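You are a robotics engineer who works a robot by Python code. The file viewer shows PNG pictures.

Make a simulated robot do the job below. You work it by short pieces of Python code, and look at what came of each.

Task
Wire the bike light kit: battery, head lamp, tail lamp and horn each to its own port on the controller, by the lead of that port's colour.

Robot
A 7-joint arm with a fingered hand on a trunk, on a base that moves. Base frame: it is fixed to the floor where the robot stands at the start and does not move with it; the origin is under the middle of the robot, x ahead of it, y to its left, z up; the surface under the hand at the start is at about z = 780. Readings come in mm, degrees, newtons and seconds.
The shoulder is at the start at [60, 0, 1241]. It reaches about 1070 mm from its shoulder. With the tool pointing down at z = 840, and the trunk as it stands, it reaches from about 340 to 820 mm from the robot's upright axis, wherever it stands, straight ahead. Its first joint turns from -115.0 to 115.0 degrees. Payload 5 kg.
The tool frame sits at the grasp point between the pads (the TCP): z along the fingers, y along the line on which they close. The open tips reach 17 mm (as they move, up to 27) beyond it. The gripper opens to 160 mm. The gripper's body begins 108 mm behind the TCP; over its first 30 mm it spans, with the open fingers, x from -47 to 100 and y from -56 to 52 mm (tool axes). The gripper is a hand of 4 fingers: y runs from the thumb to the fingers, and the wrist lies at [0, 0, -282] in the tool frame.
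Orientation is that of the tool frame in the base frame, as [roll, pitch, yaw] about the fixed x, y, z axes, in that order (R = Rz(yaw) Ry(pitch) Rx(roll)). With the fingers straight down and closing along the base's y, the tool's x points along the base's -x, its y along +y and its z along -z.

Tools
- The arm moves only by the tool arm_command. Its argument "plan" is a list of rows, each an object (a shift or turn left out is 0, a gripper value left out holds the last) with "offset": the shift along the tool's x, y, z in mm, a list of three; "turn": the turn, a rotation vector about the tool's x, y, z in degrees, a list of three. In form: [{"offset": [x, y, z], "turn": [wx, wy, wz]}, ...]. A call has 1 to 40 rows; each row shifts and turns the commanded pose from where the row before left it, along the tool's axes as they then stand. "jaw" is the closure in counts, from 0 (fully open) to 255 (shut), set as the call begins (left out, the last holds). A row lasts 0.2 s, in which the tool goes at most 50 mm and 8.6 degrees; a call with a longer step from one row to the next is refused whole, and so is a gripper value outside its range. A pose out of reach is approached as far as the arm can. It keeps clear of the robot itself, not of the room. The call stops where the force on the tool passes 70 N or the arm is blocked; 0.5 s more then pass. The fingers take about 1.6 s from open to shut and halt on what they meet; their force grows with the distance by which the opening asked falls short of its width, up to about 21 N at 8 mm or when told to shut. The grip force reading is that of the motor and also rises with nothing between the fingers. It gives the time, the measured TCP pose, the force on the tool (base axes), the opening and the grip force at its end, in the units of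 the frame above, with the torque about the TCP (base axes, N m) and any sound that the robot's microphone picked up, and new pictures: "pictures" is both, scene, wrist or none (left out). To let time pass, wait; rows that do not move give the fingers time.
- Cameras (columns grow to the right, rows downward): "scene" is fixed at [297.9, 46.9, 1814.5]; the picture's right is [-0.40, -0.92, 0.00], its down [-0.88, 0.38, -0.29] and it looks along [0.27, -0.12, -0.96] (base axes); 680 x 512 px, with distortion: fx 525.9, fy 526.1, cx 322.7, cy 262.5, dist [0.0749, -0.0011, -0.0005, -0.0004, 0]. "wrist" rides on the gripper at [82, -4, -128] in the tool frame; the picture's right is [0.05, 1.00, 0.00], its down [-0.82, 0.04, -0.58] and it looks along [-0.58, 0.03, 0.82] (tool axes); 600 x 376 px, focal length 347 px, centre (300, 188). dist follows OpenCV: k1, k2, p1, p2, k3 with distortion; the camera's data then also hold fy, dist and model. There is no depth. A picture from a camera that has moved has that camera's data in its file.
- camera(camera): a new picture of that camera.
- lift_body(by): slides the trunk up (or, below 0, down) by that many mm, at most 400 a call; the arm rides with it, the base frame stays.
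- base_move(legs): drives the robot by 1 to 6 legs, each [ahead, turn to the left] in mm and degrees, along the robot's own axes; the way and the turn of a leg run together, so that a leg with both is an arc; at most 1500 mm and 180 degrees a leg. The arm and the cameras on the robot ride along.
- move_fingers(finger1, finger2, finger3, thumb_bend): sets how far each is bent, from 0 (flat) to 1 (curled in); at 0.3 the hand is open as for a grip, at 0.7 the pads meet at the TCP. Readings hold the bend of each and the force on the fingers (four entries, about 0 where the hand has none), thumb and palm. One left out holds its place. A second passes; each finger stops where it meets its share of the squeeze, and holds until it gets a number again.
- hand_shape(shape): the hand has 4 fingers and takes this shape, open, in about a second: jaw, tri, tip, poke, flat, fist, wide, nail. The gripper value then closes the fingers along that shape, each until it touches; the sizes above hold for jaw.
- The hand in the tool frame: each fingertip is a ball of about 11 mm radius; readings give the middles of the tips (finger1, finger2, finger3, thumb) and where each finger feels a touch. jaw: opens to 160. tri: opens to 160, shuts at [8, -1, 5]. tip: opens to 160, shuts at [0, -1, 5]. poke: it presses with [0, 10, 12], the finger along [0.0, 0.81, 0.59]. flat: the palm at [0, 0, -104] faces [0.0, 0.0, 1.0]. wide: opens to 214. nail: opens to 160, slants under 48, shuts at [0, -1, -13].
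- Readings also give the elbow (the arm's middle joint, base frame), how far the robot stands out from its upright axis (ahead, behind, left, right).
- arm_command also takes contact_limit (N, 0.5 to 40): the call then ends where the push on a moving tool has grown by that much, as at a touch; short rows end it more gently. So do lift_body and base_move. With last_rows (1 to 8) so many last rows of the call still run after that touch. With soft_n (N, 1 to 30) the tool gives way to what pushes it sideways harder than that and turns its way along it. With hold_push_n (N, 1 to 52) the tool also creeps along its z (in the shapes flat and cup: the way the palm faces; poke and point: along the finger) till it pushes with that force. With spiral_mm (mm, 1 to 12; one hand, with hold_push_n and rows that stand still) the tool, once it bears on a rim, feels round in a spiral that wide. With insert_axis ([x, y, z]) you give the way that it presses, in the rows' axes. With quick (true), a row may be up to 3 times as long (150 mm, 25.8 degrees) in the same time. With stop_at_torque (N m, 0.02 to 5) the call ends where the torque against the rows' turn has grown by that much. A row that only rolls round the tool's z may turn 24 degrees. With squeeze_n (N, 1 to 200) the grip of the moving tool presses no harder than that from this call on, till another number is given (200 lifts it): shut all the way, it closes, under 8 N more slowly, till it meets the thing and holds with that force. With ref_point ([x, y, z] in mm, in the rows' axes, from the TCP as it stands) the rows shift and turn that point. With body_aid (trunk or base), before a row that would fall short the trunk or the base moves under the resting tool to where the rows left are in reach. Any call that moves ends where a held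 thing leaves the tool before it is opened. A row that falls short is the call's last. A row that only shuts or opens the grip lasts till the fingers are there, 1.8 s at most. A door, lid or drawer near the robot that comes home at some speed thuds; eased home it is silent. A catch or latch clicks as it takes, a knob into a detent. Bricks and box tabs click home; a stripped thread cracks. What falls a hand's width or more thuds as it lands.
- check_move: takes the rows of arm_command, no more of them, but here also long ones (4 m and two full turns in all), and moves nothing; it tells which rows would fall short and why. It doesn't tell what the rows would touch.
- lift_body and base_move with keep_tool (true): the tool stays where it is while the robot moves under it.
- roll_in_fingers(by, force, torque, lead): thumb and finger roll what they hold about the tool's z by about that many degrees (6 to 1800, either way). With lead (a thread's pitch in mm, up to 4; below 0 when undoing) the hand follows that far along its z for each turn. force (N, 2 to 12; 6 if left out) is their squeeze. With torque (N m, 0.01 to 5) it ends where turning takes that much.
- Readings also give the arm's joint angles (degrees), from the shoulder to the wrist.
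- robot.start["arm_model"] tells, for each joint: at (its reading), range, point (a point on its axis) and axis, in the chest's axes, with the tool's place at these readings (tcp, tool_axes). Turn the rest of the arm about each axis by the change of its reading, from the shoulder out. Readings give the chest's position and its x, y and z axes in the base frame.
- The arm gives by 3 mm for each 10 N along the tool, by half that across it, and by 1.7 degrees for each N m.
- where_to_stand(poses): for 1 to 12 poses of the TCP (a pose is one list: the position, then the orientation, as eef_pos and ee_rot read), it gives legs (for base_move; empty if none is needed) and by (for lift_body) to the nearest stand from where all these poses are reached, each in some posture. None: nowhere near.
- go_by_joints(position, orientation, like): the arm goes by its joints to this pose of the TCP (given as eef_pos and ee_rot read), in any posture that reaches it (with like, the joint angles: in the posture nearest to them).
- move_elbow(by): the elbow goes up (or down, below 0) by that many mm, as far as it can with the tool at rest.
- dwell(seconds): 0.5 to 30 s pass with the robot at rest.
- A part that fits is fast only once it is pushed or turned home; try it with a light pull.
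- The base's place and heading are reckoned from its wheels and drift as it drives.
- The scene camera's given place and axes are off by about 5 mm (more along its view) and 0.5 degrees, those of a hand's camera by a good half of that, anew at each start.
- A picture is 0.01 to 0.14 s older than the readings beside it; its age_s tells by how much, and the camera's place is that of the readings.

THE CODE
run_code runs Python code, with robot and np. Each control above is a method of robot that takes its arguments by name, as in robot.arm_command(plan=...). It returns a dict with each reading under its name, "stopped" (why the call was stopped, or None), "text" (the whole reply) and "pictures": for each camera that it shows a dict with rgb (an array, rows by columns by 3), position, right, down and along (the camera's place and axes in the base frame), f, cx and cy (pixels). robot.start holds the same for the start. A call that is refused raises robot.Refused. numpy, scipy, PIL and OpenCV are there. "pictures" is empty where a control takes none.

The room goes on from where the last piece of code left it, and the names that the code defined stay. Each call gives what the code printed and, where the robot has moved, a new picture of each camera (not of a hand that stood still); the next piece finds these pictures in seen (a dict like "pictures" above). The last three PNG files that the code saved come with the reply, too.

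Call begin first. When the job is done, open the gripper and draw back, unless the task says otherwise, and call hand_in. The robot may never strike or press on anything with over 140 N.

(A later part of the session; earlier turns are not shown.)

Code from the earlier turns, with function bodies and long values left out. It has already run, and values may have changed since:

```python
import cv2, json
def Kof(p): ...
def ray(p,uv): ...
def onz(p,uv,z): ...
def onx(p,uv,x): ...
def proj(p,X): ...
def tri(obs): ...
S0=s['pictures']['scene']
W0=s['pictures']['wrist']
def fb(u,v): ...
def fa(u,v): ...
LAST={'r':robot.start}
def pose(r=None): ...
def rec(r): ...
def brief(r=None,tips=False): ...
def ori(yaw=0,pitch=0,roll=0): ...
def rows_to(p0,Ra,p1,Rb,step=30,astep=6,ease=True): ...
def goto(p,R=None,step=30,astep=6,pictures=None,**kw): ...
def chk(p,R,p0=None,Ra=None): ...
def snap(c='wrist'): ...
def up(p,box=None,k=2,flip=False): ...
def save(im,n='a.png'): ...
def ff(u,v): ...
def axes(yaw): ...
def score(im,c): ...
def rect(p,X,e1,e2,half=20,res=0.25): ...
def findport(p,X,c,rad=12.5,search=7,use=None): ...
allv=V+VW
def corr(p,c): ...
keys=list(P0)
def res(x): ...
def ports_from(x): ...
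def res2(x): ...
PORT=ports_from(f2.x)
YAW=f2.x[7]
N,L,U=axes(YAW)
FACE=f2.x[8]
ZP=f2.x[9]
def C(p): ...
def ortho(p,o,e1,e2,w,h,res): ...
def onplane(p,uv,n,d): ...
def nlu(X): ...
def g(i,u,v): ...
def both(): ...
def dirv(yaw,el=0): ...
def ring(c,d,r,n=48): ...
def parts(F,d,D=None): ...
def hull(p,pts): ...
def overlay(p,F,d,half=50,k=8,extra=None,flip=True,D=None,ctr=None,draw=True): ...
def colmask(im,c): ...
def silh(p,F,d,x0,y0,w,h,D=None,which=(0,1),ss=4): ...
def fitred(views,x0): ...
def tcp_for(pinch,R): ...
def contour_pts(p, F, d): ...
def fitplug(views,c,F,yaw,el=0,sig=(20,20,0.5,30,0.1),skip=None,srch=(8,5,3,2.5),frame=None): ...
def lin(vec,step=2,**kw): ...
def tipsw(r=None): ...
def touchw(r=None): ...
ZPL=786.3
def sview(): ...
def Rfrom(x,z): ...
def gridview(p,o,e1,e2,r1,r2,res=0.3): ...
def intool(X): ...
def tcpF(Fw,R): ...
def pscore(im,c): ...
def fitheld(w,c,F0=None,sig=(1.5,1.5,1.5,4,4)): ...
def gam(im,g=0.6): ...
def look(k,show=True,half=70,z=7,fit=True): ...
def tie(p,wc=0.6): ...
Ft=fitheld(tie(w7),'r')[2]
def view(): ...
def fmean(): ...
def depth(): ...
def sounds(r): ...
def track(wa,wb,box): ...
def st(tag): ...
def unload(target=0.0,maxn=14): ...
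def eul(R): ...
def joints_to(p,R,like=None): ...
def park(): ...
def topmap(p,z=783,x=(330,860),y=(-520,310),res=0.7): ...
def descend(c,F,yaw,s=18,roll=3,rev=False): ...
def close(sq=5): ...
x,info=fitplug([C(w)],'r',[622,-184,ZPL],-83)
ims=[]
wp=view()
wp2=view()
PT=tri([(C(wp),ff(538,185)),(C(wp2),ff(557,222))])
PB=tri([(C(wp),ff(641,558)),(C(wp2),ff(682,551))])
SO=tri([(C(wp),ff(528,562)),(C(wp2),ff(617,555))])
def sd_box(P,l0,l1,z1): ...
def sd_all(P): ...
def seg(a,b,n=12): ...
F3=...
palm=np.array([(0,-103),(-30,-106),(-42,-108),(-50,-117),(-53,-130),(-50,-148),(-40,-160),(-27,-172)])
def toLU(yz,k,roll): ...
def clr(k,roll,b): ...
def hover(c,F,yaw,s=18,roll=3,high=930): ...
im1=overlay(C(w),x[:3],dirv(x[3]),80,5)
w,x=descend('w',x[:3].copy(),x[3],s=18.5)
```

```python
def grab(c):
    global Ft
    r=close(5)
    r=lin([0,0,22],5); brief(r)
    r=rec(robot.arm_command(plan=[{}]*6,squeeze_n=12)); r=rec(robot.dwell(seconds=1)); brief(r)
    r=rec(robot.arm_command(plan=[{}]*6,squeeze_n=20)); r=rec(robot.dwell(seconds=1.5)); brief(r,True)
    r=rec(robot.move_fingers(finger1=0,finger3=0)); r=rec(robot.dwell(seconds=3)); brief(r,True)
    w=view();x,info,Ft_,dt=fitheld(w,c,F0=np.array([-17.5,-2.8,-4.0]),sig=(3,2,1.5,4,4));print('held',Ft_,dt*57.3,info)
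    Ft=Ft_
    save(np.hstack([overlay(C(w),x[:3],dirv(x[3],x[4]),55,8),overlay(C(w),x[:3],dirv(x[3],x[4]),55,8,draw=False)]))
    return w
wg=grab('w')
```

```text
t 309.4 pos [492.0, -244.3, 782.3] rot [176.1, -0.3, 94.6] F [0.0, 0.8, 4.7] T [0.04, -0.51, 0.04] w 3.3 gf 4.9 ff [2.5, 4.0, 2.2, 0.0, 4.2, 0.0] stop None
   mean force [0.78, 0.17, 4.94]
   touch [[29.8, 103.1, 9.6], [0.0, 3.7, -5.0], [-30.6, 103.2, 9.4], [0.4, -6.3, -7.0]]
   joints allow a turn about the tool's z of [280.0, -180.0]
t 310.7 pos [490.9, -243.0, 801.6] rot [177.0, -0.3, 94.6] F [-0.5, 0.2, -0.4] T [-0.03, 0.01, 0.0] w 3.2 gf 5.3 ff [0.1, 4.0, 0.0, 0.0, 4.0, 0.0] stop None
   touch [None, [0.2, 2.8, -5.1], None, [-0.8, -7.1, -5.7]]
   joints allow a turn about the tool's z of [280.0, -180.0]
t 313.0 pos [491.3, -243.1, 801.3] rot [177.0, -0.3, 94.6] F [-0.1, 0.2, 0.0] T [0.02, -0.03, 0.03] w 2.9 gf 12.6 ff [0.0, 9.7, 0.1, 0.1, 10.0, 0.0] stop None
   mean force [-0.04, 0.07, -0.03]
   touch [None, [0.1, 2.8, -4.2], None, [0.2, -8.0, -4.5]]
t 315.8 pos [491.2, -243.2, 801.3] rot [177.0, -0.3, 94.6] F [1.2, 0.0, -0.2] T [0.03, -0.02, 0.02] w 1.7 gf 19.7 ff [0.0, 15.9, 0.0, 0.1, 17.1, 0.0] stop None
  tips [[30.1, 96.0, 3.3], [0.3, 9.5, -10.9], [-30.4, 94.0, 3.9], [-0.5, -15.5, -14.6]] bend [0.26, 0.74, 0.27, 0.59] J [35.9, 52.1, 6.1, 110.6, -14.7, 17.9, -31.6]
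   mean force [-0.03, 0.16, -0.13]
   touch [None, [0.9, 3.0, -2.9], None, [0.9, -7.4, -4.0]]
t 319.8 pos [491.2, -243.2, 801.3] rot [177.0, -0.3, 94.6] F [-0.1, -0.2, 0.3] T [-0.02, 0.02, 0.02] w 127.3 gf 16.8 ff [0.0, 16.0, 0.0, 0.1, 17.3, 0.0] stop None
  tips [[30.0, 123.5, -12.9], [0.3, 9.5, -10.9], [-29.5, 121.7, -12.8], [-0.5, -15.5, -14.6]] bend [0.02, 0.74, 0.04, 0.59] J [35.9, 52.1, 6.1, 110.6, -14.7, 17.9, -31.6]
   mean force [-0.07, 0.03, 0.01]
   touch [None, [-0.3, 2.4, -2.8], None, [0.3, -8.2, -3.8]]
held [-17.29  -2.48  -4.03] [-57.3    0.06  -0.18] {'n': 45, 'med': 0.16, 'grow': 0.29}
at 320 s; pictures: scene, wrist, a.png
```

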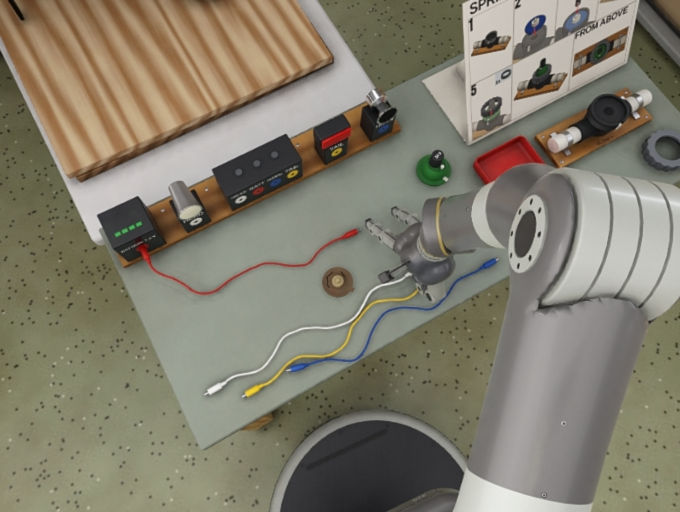

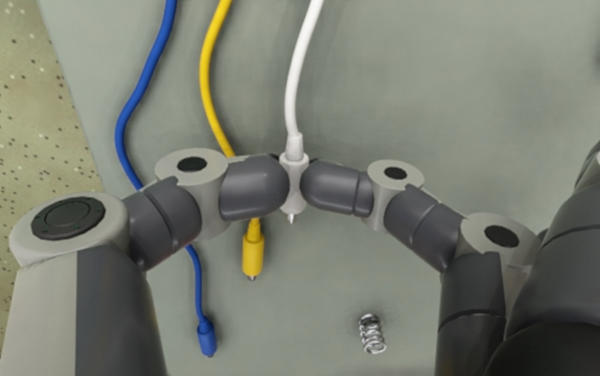

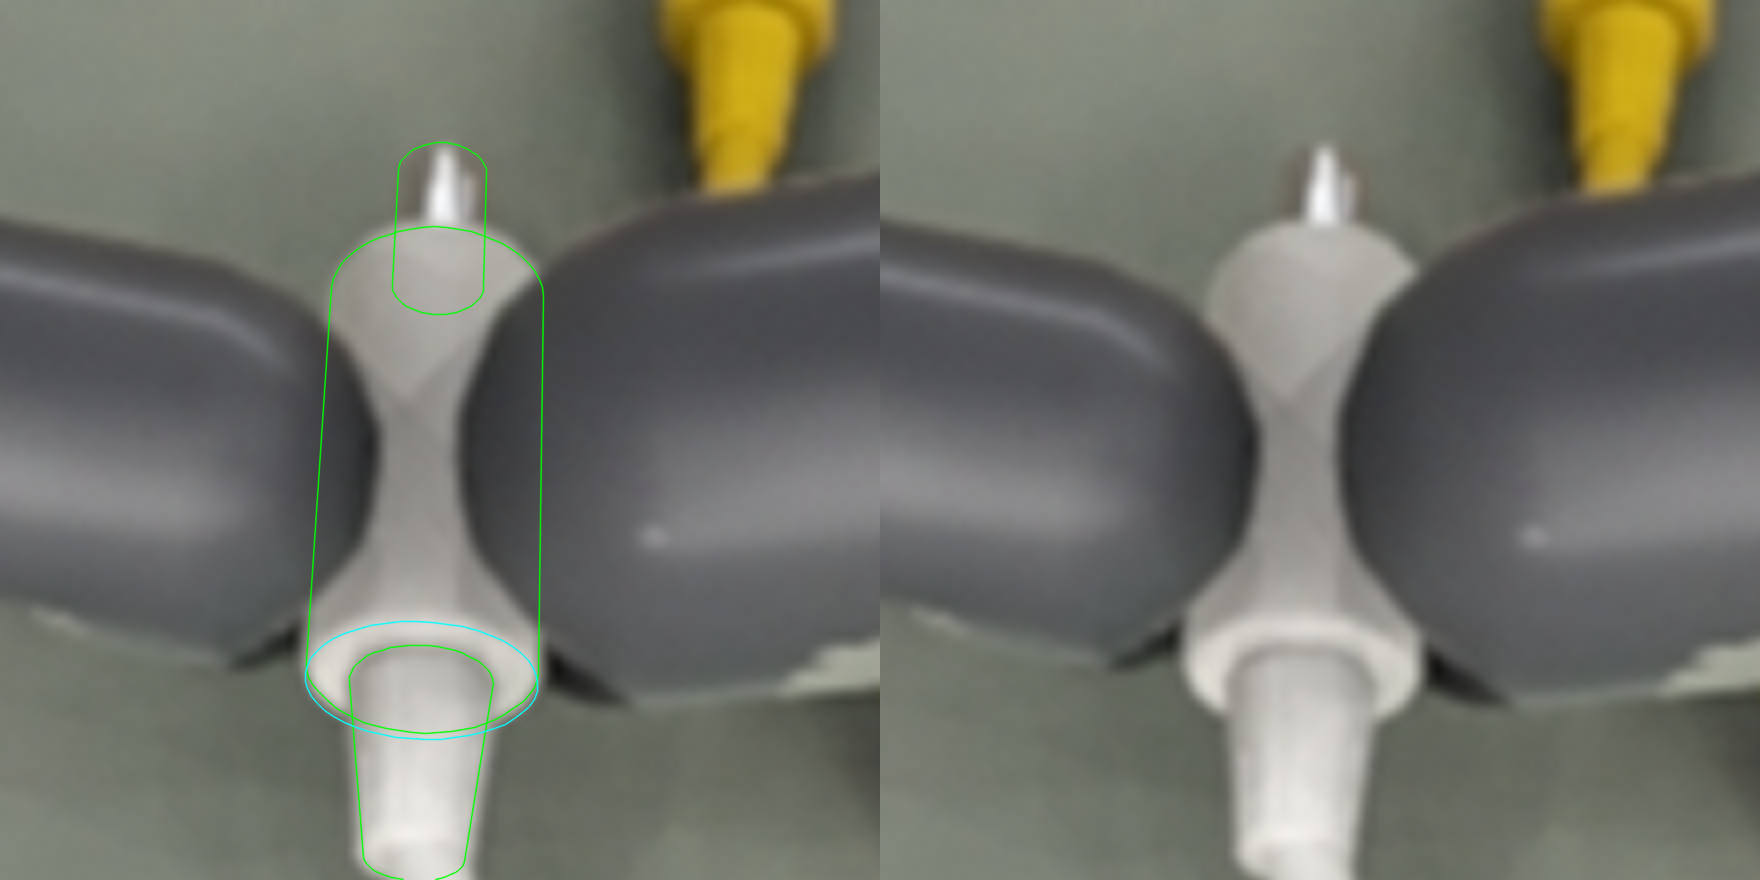

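```python
def path(wps,step=18,astep=4):
    p0,Ra=pose();rows=[]
    for p,R in wps:
        rows+=rows_to(p0,Ra,np.array(p,float),R,step,astep,ease=False);p0,Ra=np.array(p,float),R
    # soften start and end
    def split(row,fr): return [{'offset':[v*f for v in row['offset']],'turn':[v*f for v in row['turn']]} for f in fr]
    rows=split(rows[0],(0.35,0.65))+rows[1:-1]+split(rows[-1],(0.65,0.35))
    while rows:
        ch,rows=rows[:40],rows[40:]
        r=rec(robot.arm_command(plan=ch))
        if r['stopped'] or sounds(r): print('!!',r['stopped'],sounds(r))
        if r['stopped']: break
    return r
r=path([([482,-225,880],ori(-85,0,0)),([465,-110,985],ori(-85,0,0)),([470,30,1030],ori(-60,0,0))]); brief(r,True)
s2=snap('scene')
r=path([([520,80,1020],ori(-10,0,0))]); brief(r,True)
save(s2['rgb'])
```

```text
t 325.2 pos [470.2, 29.4, 1032.5] rot [180.0, 0.2, 119.7] F [0.4, -0.3, -0.5] T [0.01, 0.0, 0.03] w 127.2 gf 17.2 ff [0.0, 16.7, 0.1, 0.0, 17.7, 0.0] stop None
  tips [[30.0, 123.5, -12.9], [0.3, 9.5, -10.9], [-29.5, 121.7, -12.8], [-0.5, -15.5, -14.6]] bend [0.02, 0.74, 0.04, 0.59] J [11.8, 15.9, 17.5, 127.3, -19.4, 43.8, -29.5]
   touch [None, [0.2, 2.6, -3.0], None, [-0.2, -7.0, -4.6]]
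   joints allow a turn about the tool's z of [320.0, -170.0]
t 328.7 pos [520.7, 80.0, 1018.1] rot [179.6, 0.0, 170.2] F [-0.3, -0.1, -0.9] T [0.01, -0.04, -0.01] w 127.2 gf 17.8 ff [0.1, 16.8, 0.1, 0.1, 18.0, 0.0] stop None
  tips [[30.0, 123.5, -12.9], [0.3, 9.5, -10.9], [-29.5, 121.7, -12.8], [-0.5, -15.5, -14.6]] bend [0.02, 0.74, 0.04, 0.86] J [13.5, 25.2, 26.8, 117.9, -29.0, 47.0, -68.4]
   touch [None, [0.6, 2.9, -2.6], None, [-0.2, -7.2, -5.4]]
   joints allow a turn about the tool's z of [360.0, -120.0]
at 329 s; pictures: scene, wrist, a.png
```

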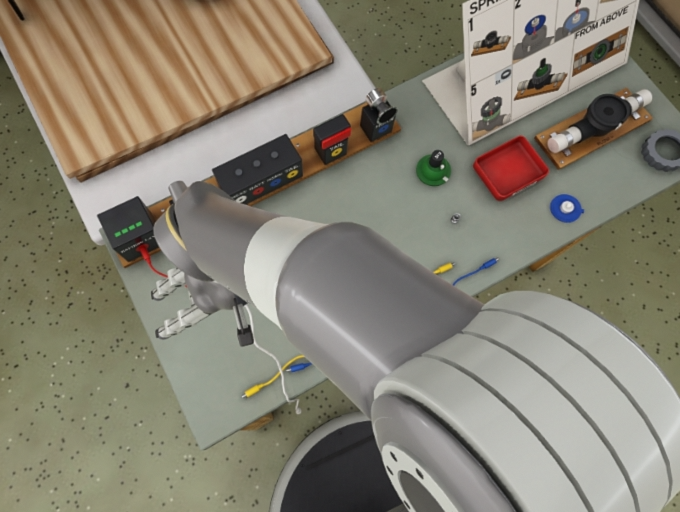

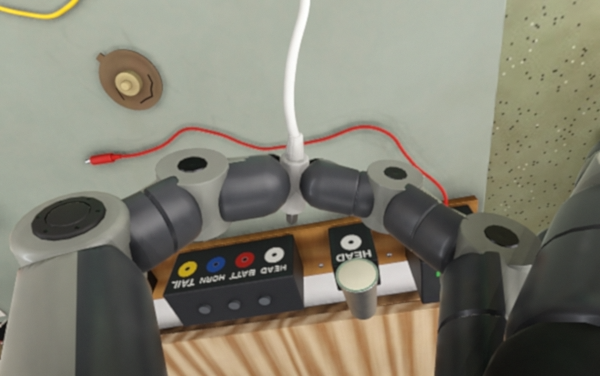

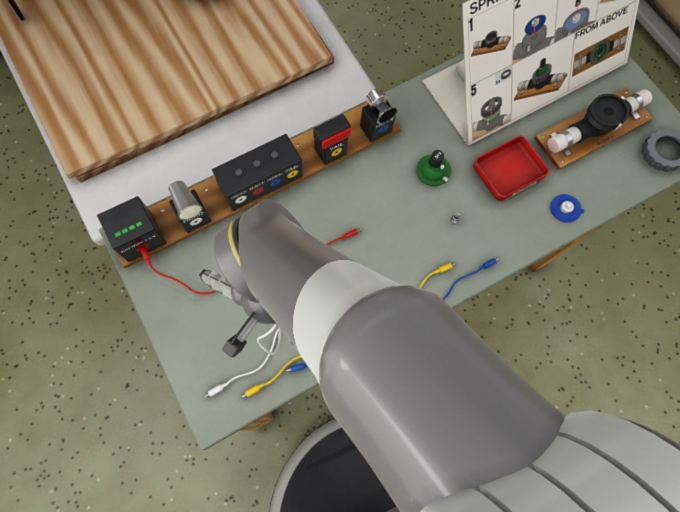

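```python
s3=snap('scene');save(np.hstack([up(s2,(180,270,360,450),5),up(s3,(180,270,360,450),5)]))
print(onz(s3,(298,411),783),onz(s3,(288,400),783))
```

```text
[340.34  78.94 783.  ] [366.23  88.57 783.  ]
at 331 s; pictures: a.png
```

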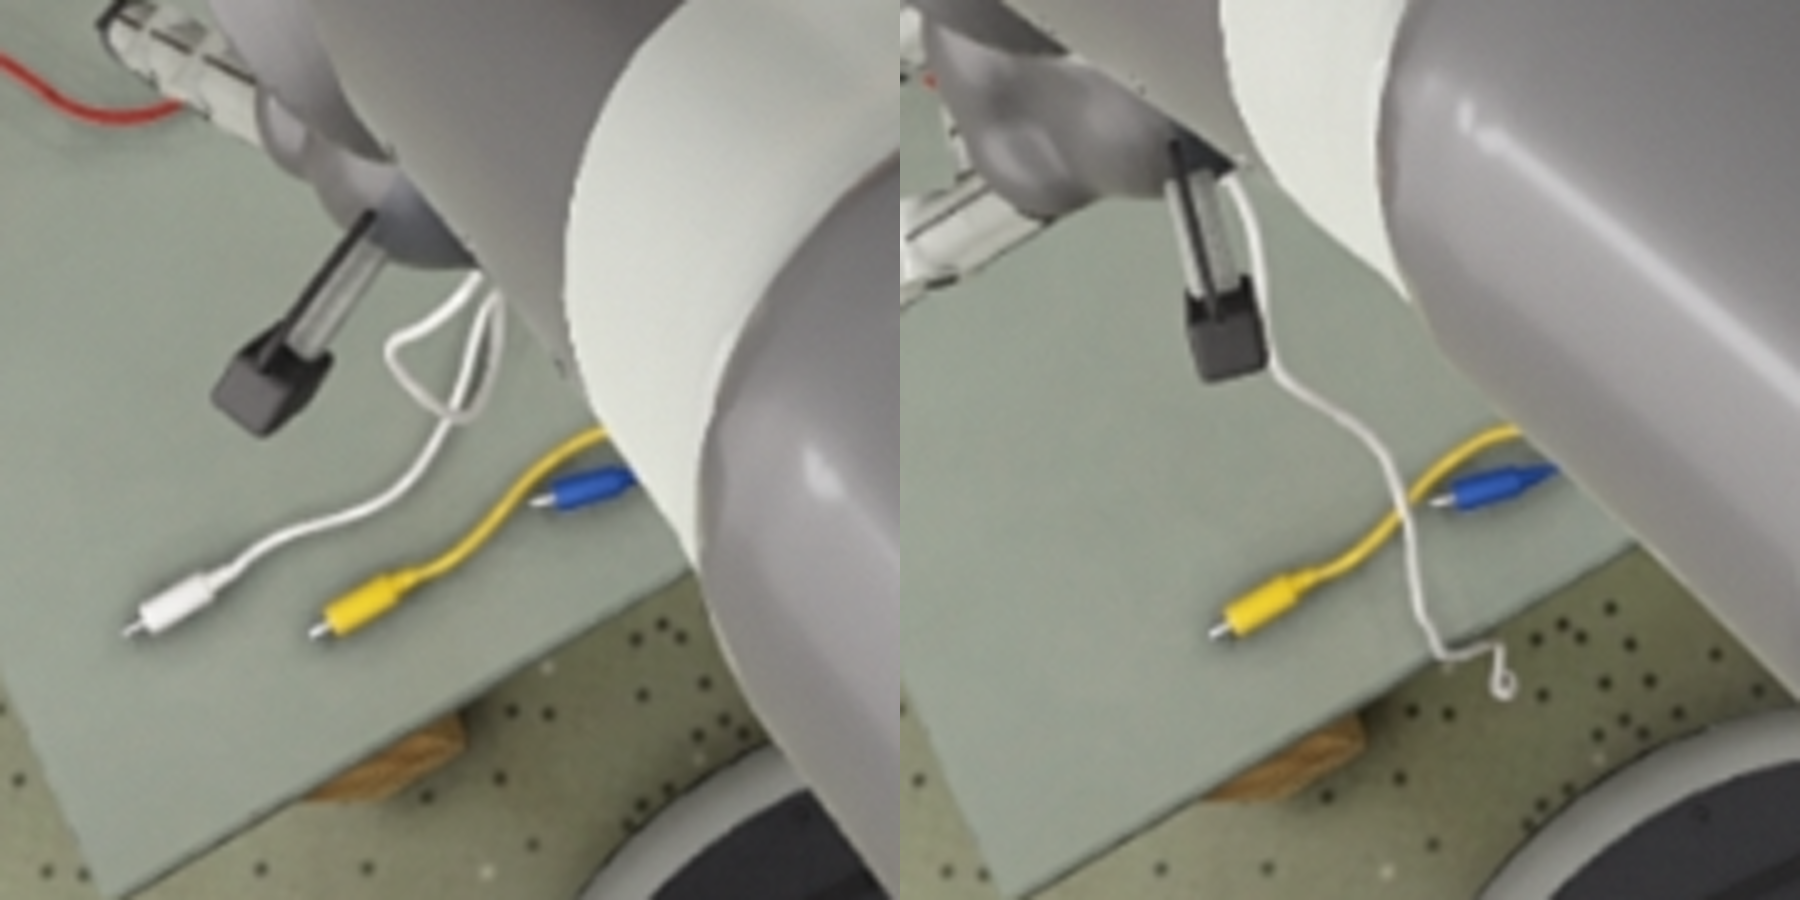

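```python
print(chk([470,110,1300],ori(0,30,0)))
r=path([([470,100,1120],ori(0,15,0)),([450,110,1300],ori(0,35,0))],step=14); r=rec(robot.dwell(seconds=2)); brief(r,True)
s3=snap('scene');save(up(s3,(120,250,400,480),4))
```

```text
every row is in reach
fingertips at the last pose, as now bent (base frame): [[437.0, 234.0, 1296.0], [464.0, 121.0, 1310.0], [489.0, 233.0, 1326.0], [462.0, 95.0, 1312.0]]
t 340.3 pos [449.0, 111.5, 1299.9] rot [-179.3, 34.8, -179.9] F [0.3, 0.4, 0.7] T [-0.02, -0.02, 0.01] w 127.4 gf 18.6 ff [0.0, 17.8, 0.1, 0.0, 18.7, 0.0] stop None
  tips [[30.0, 123.5, -12.9], [0.3, 9.5, -10.9], [-29.5, 121.7, -12.8], [-0.5, -15.5, -14.6]] bend [0.02, 0.74, 0.04, 0.86] J [79.5, 46.1, 136.6, 132.2, -90.1, 89.9, -40.9]
   mean force [-0.03, -0.11, -0.43]
   touch [None, [-0.3, 2.5, -4.0], None, [-0.2, -7.8, -4.9]]
at 340 s; pictures: scene, wrist, a.png
```

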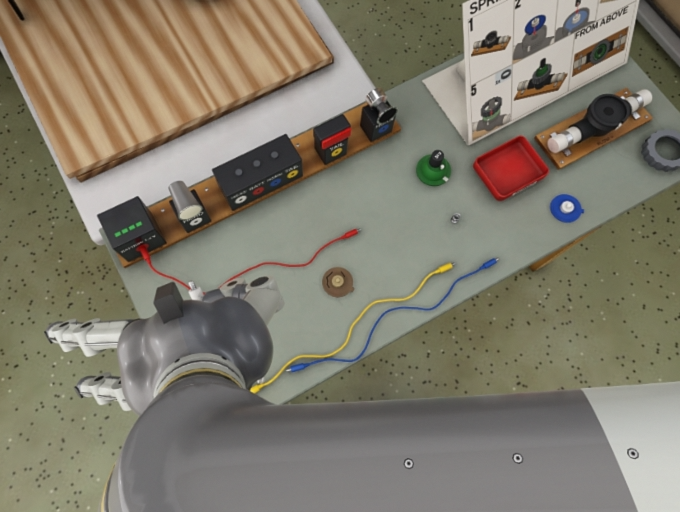

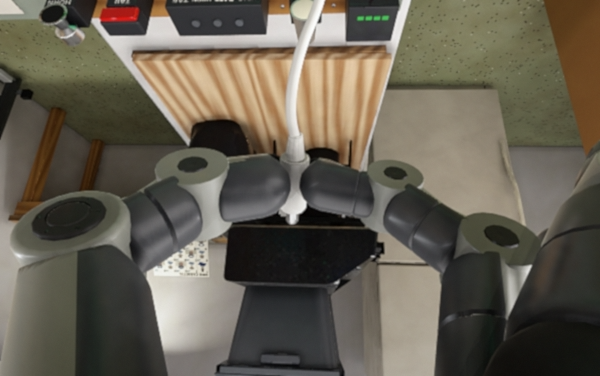

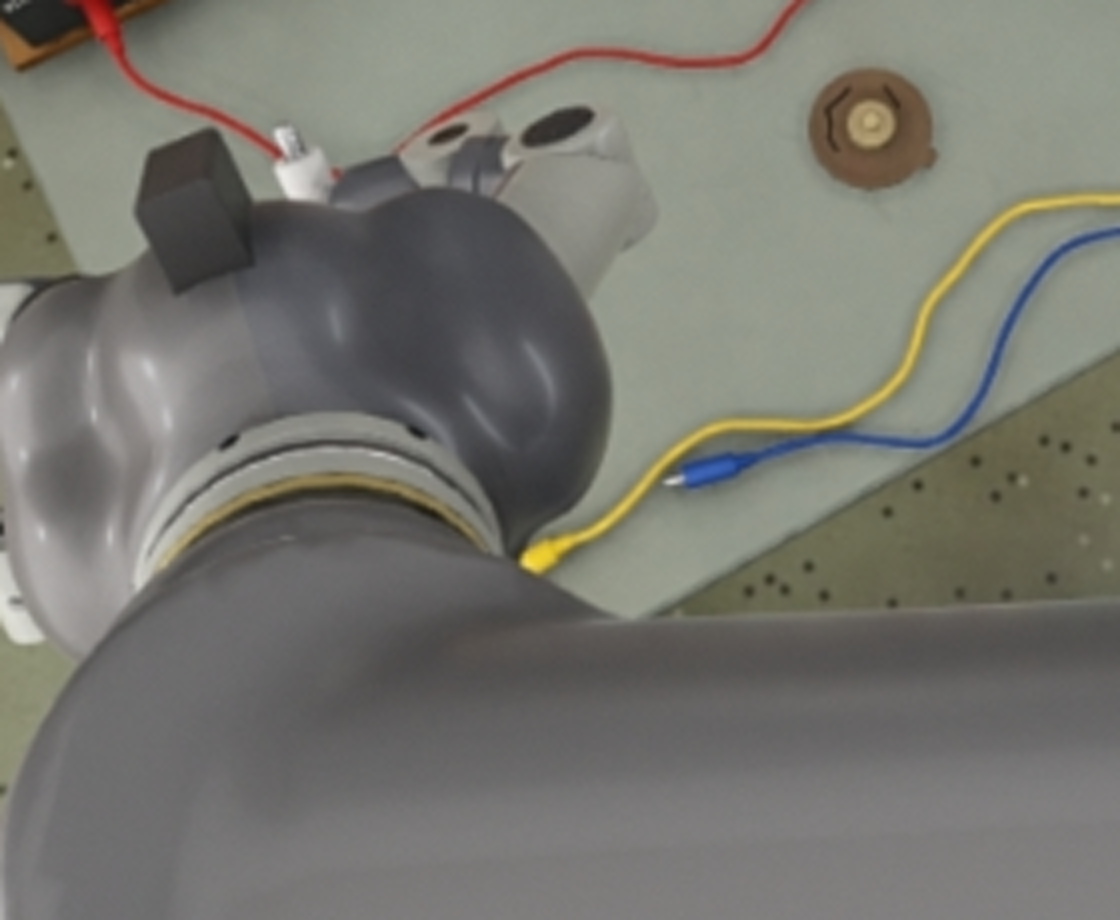

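```python
print(chk([570,200,1325],ori(0,75,0)))
r=path([([570,200,1325],ori(0,75,0))],step=10,astep=3); r=rec(robot.dwell(seconds=4)); brief(r,True)
s3=snap('scene');save(up(s3,(60,220,340,450),4))
```

```text
every row is in reach
fingertips at the last pose, as now bent (base frame): [[548.0, 324.0, 1301.0], [559.0, 211.0, 1329.0], [564.0, 322.0, 1359.0], [556.0, 185.0, 1330.0]]
t 352.4 pos [570.1, 200.7, 1325.7] rot [178.2, 75.1, 178.5] F [0.3, -0.5, 0.3] T [0.0, -0.01, 0.02] w 127.4 gf 18.3 ff [0.1, 17.9, 0.1, 0.0, 18.8, 0.1] stop None
  tips [[30.0, 123.5, -12.9], [0.3, 9.5, -10.9], [-29.5, 121.7, -12.8], [-0.5, -15.5, -14.6]] bend [0.02, 0.74, 0.04, 0.86] J [65.8, 22.1, 114.9, 138.8, -137.3, 72.8, 13.9]
   mean force [-0.03, -0.09, -0.22]
   touch [None, [0.1, 2.6, -4.2], None, [0.7, -7.5, -4.9]]
at 353 s; pictures: scene, wrist, a.png
```

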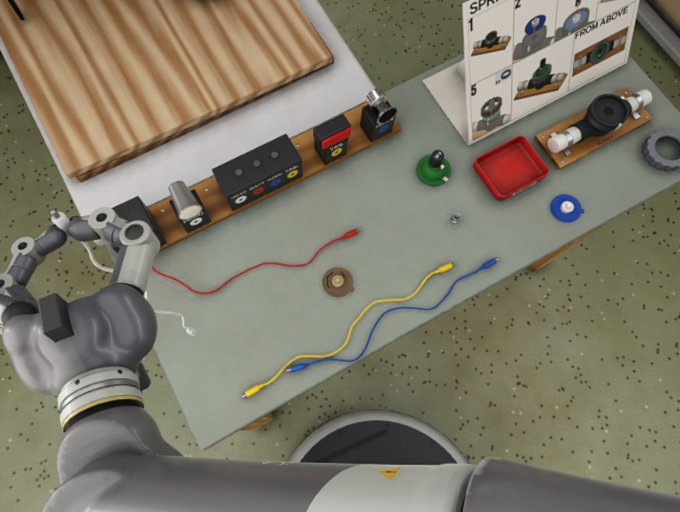

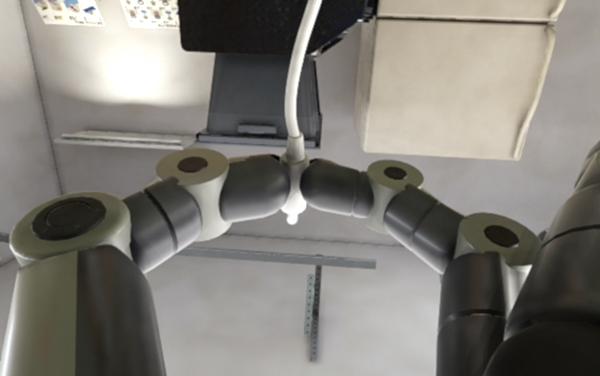

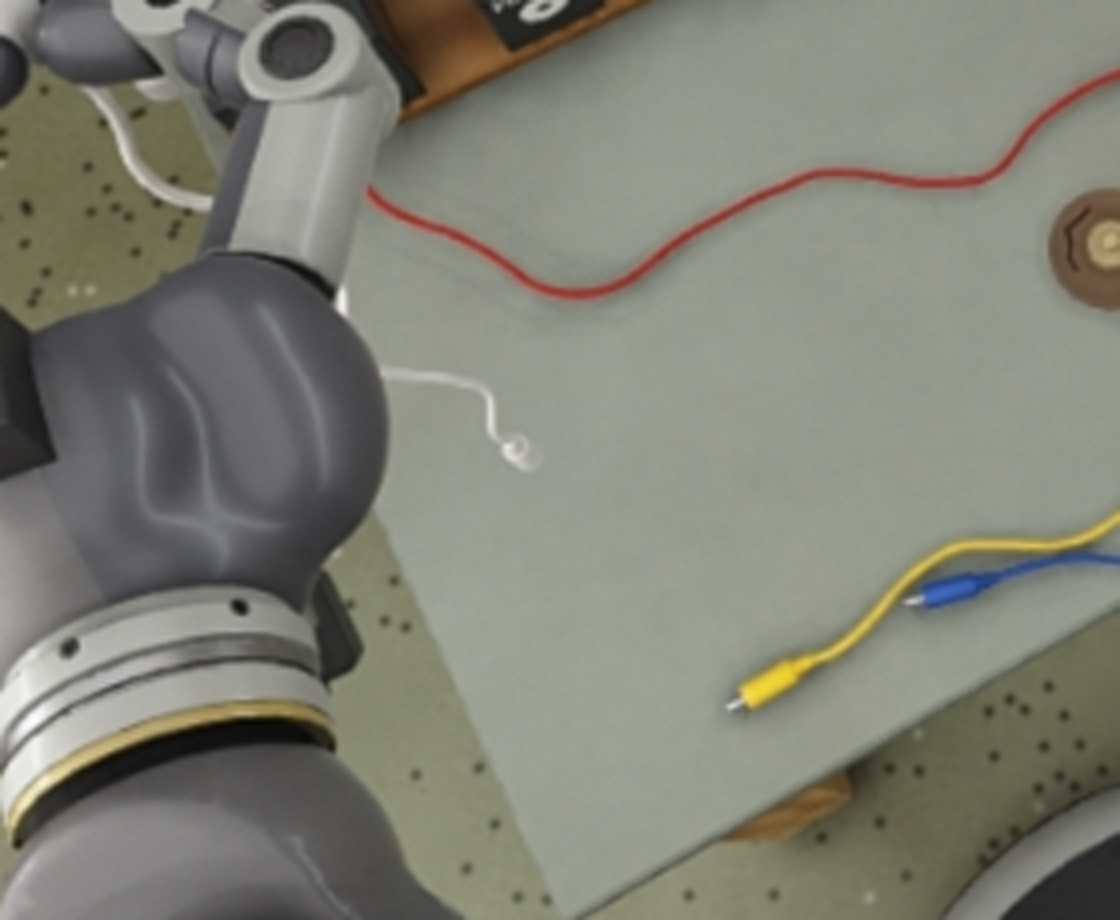

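```python
r=path([([515,212,1320],ori(0,75,0))],step=8,astep=3); r=rec(robot.dwell(seconds=3))
r=path([([515,205,1275],ori(0,75,0)),([512,120,1205],ori(-10,65,0))],step=10,astep=3); r=rec(robot.dwell(seconds=1)); brief(r,True)
s2=snap('scene')
r=path([([530,55,1105],ori(-10,45,0))],step=10,astep=3); r=rec(robot.dwell(seconds=1)); brief(r,True)
s3=snap('scene');save(np.hstack([up(s,(100,220,380,450),3) for s in (s2,s3)]))
```

```text
t 362.3 pos [516.8, 207.6, 1280.6] rot [180.0, 75.0, -180.0] F [0.2, 0.5, -0.3] T [0.01, 0.02, -0.01] w 127.4 gf 18.5 ff [0.0, 18.1, 0.0, 0.1, 18.8, 0.0] stop None
  tips [[30.0, 123.5, -12.9], [0.3, 9.5, -10.9], [-29.5, 121.7, -12.8], [-0.5, -15.5, -14.6]] bend [0.02, 0.74, 0.04, 0.86] J [62.8, 17.1, 116.5, 146.7, -137.7, 78.6, 22.5]
   mean force [0.14, 0.2, -0.45]
   touch [None, [-0.2, 2.6, -4.2], None, [0.6, -7.1, -5.5]]
t 364.2 pos [518.2, 200.2, 1274.4] rot [-179.8, 74.0, 179.7] F [0.1, -0.3, 0.2] T [-0.02, 0.0, 0.01] w 127.4 gf 18.0 ff [0.0, 18.1, 0.0, 0.1, 18.8, 0.0] stop None
  tips [[30.0, 123.5, -12.9], [0.3, 9.5, -10.9], [-29.5, 121.7, -12.8], [-0.5, -15.5, -14.6]] bend [0.02, 0.74, 0.04, 0.86] J [62.8, 17.5, 115.6, 146.8, -137.0, 77.8, 22.3]
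   mean force [0.12, 0.12, -0.55]
   touch [None, [0.5, 2.5, -3.3], None, [-0.1, -6.6, -4.8]]
at 364 s; pictures: scene, wrist, a.png
```

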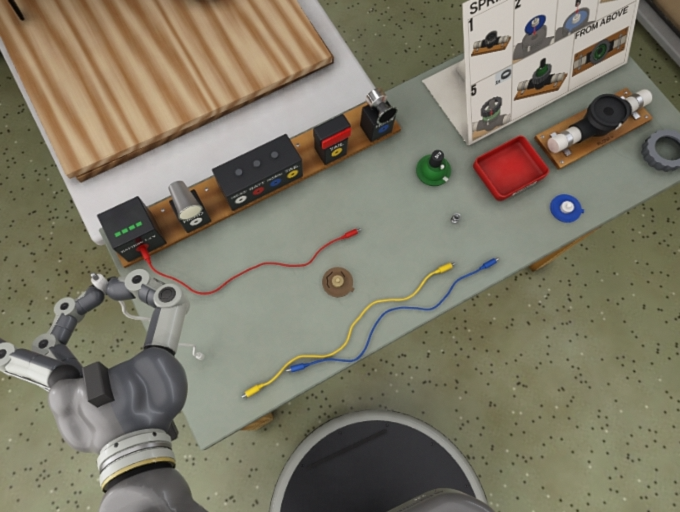

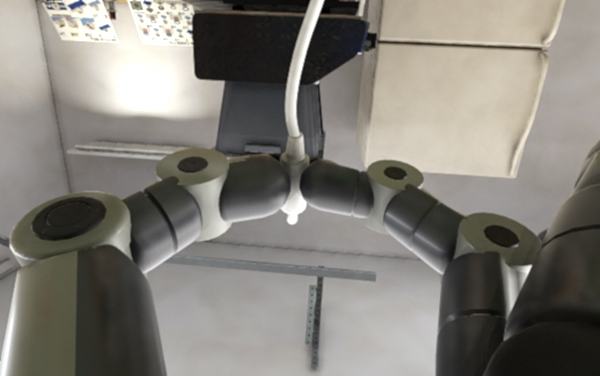

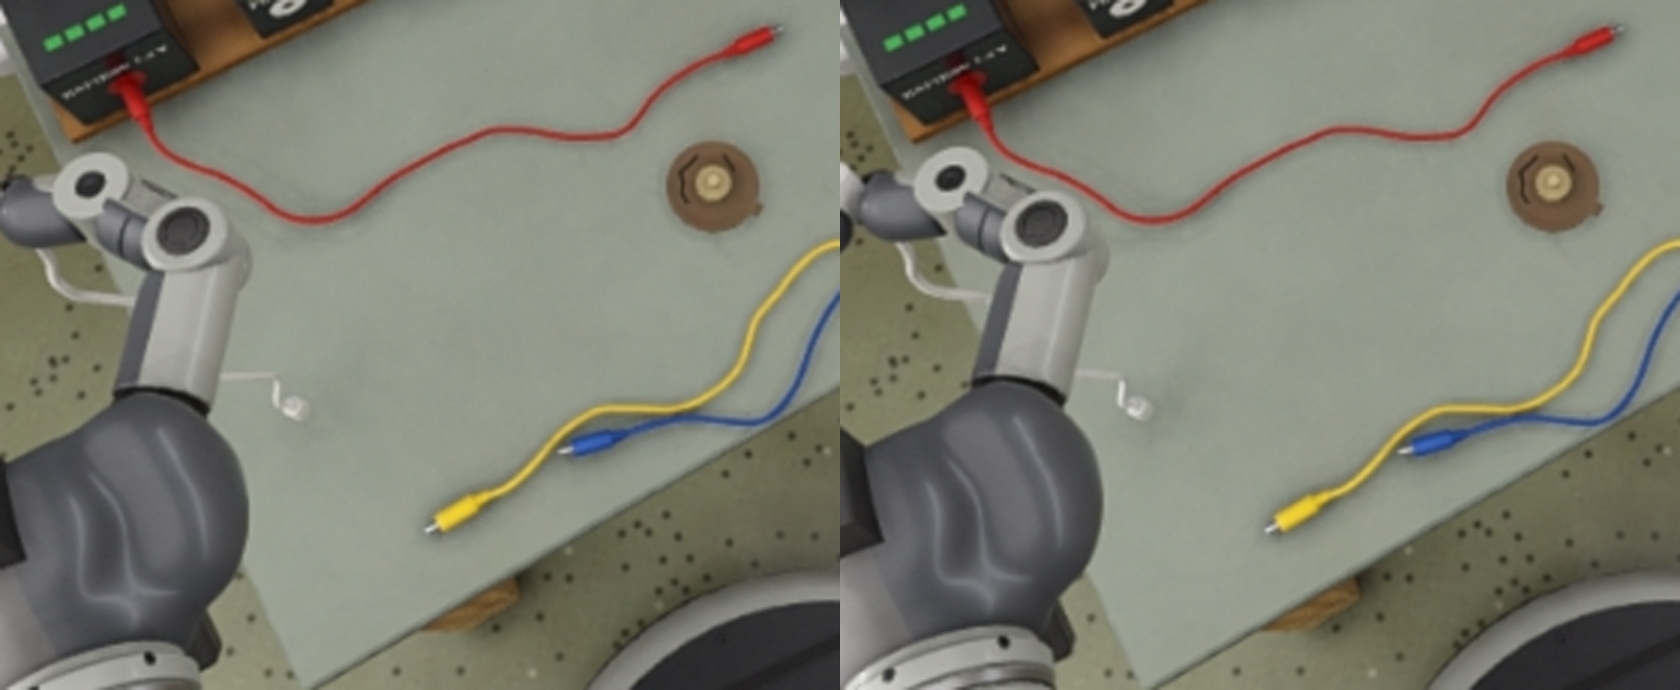

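```python
print(LAST['r']['text'][-400:])
def chkpath(wps):
    p0,Ra=pose();rows=[]
    for p,R in wps:
        rows+=rows_to(p0,Ra,np.array(p,float),R,60,12,ease=False);p0,Ra=np.array(p,float),R
    return robot.check_move(plan=rows)['text'].split('\n')[0]
Ri=ori(YAW,0,42)
W=[([535,205,1270],ori(0,45,0)),([530,125,1195],ori(-10,35,0)),([545,55,1100],ori(-10,25,0)),([600,25,1000],ori(0,12,10)),([660,15,900],ori(5,0,28)),(tcpF(PORT['cH']-N*50,Ri),Ri),(tcpF(PORT['cH'],Ri),Ri)]
print(chkpath(W))
```

```text
, [-0.5, -15.5, -14.6]]
touch: [-, [0.5, 2.5, -3.3], -, [-0.1, -6.6, -4.8]]
joint angles: [62.8, 17.5, 115.6, 146.8, -137.0, 77.8, 22.3]
elbow: [137.5, -71.9, 1613.0]
trunk travel left (down, up): [-848.0, 142.0]
robot x, y, heading: [-0.1, -2.3, -0.3]
stands out: [532.0, 302.0, 345.0, 345.0]
chest position: [-0.5, 0.7, 1239.2]
chest axes: [[1.0, 0.0, 0.0], [0.0, 1.0, -0.0001], [0.0, 0.0001, 1.0]]
every row is in reach
at 364 s; pictures: scene, wrist
```

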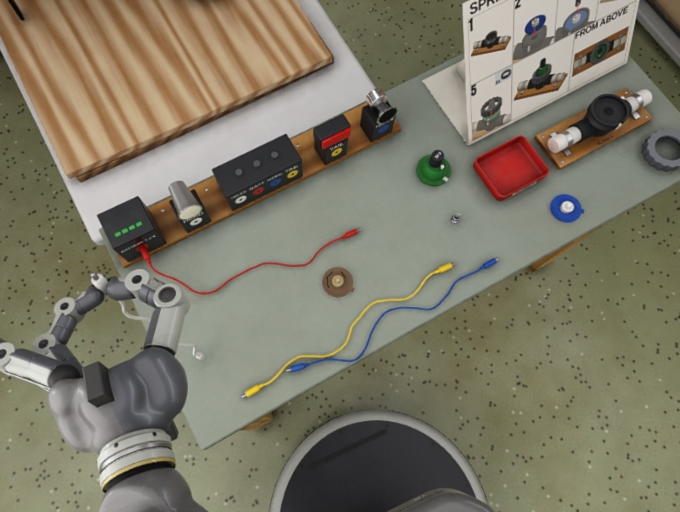

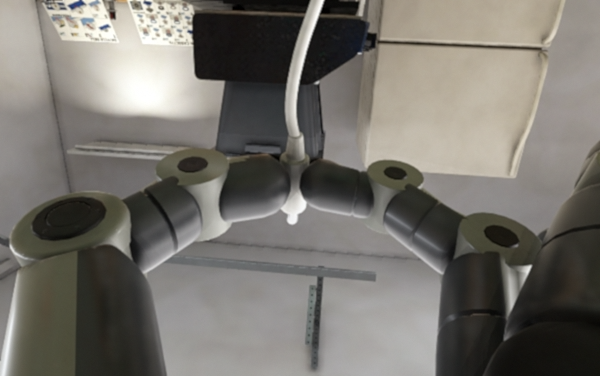

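```python
def path(wps,step=18,astep=4):
    p0,Ra=pose();rows=[]
    for p,R in wps:
        rows+=rows_to(p0,Ra,np.array(p,float),R,step,astep,ease=False);p0,Ra=np.array(p,float),R
    def split(row,fr): return [{'offset':[v*f for v in row['offset']],'turn':[v*f for v in row['turn']]} for f in fr]
    if len(rows)>1: rows=split(rows[0],(0.35,0.65))+rows[1:-1]+split(rows[-1],(0.65,0.35))
    while rows:
        ch,rows=rows[:40],rows[40:]
        r=rec(robot.arm_command(plan=ch))
        if r['stopped'] or sounds(r) or 'short' in r['text']:
            print('!!',r['stopped'],sounds(r),[l for l in r['text'].split('\n') if 'short' in l])
            if r['stopped'] or 'short' in r['text']: raise RuntimeError('path stopped')
    e=np.linalg.norm(pose()[0]-p0)
    if e>5: print('path err',e)
    return r
r=path([([540,205,1268],ori(0,45,0)),([540,185,1240],ori(0,42,0)),([532,120,1190],ori(-10,35,0))],step=10,astep=3); r=rec(robot.dwell(seconds=1)); brief(r,True)
s2=snap('scene')
r=path([W[2]],step=10,astep=3); r=rec(robot.dwell(seconds=1)); brief(r,True)
s3=snap('scene');save(np.hstack([up(s,(100,220,380,450),3) for s in (s2,s3)]))
```

```text
t 370.7 pos [530.3, 120.5, 1189.1] rot [-180.0, 34.7, 170.2] F [0.3, 0.1, 0.6] T [-0.04, -0.02, 0.03] w 127.4 gf 18.5 ff [0.0, 18.0, 0.1, 0.1, 19.0, 0.1] stop None
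  tips [[30.0, 123.5, -12.9], [0.3, 9.5, -10.9], [-29.5, 121.7, -12.8], [-0.5, -15.5, -14.6]] bend [0.02, 0.74, 0.04, 0.86] J [63.5, 34.1, 105.7, 131.6, -95.4, 70.0, -17.0]
   mean force [-0.23, 0.2, -0.14]
   touch [None, [0.1, 3.0, -4.2], None, [0.4, -7.3, -5.1]]
t 374.8 pos [543.7, 53.4, 1100.9] rot [-179.8, 24.9, 169.7] F [-1.1, 0.7, -0.9] T [-0.01, 0.0, -0.02] w 127.4 gf 18.4 ff [0.0, 18.0, 0.0, 0.1, 18.9, 0.0] stop None
  tips [[30.0, 123.5, -12.9], [0.3, 9.5, -10.9], [-29.5, 121.7, -12.8], [-0.5, -15.5, -14.6]] bend [0.02, 0.74, 0.04, 0.86] J [62.2, 41.5, 90.0, 131.2, -95.7, 63.7, -23.3]
   mean force [-0.03, 0.12, -0.21]
   touch [None, [-0.3, 2.8, -3.4], None, [-0.3, -6.7, -5.8]]
at 375 s; pictures: scene, wrist, a.png
```

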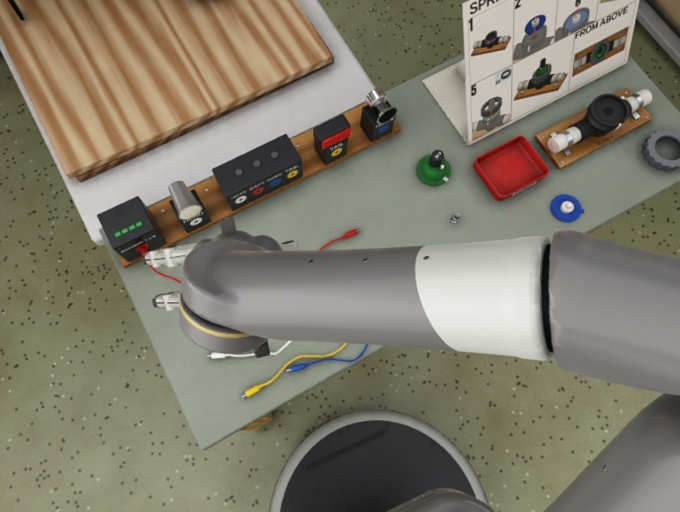

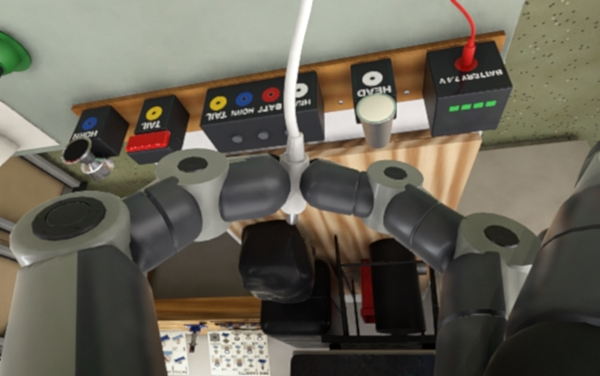

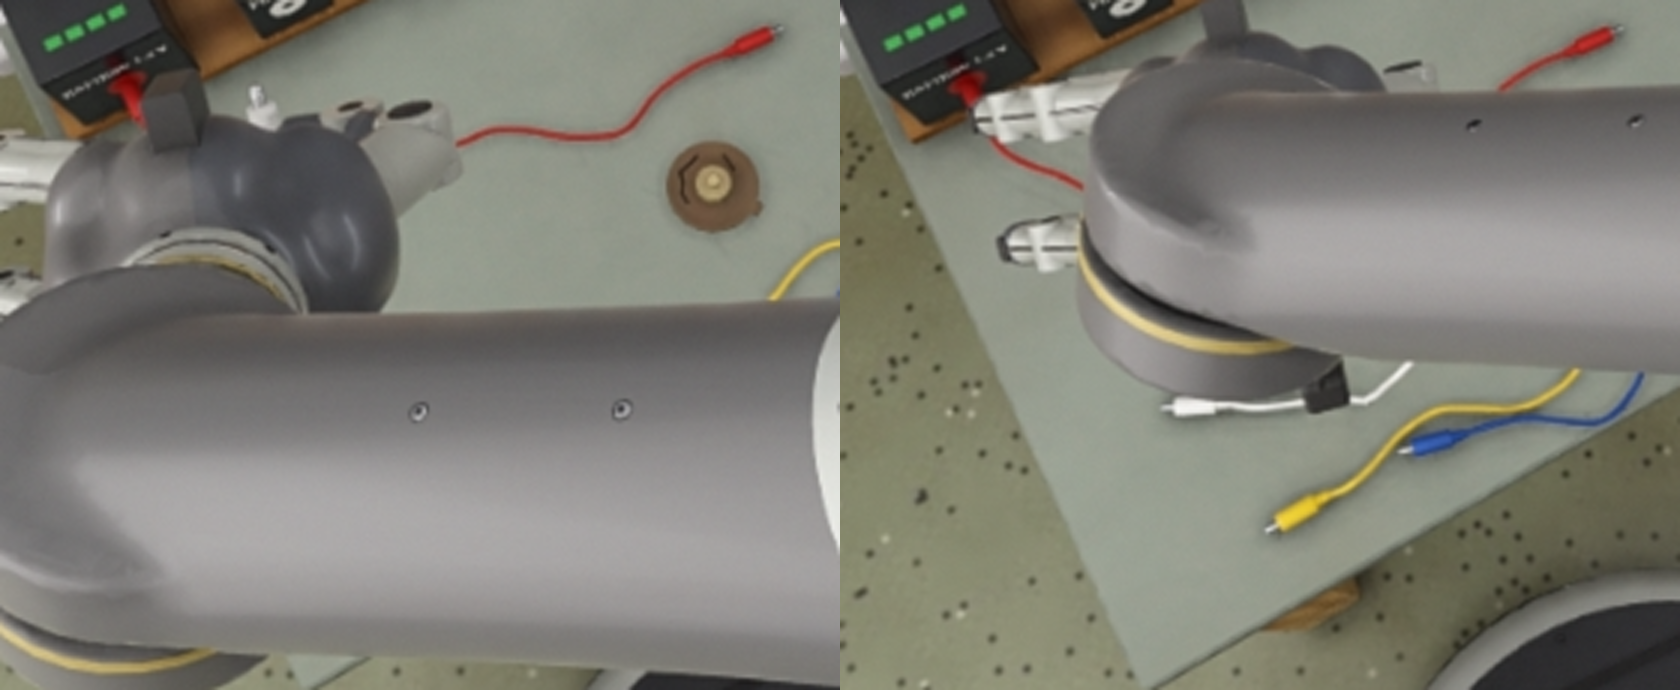

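```python
r=path(W[3:6],step=12,astep=3); r=rec(robot.dwell(seconds=0.5)); brief(r,True); print(r['elbow'])
w,e=look('cH',half=90,z=5)
```

```text
t 381.8 pos [697.9, 17.3, 827.5] rot [138.3, 0.3, -174.7] F [0.2, 0.3, 0.2] T [0.0, 0.03, 0.0] w 127.4 gf 18.8 ff [0.1, 17.9, 0.0, 0.0, 19.0, 0.1] stop None
  tips [[30.0, 123.5, -12.9], [0.3, 9.5, -10.9], [-29.5, 121.7, -12.8], [-0.5, -15.5, -14.6]] bend [0.02, 0.74, 0.04, 0.86] J [46.3, 98.3, 72.0, 63.6, -67.0, 78.7, -116.4]
   mean force [0.48, 0.13, 0.02]
   touch [None, [0.1, 3.1, -4.0], None, [0.1, -7.4, -5.1]]
[351.0, -246.6, 1171.8]
held [-17.28  -2.3   -4.18] [-1. -0. -0.] {'n': 33, 'med': 0.12, 'grow': 0.36}
port rad 12.85 inl 1.0 port-nominal [ 0.   -0.07  0.84] port - pin tip (N,L,U) [39.   -2.39  0.25]
at 382 s; pictures: scene, wrist, a.png
```

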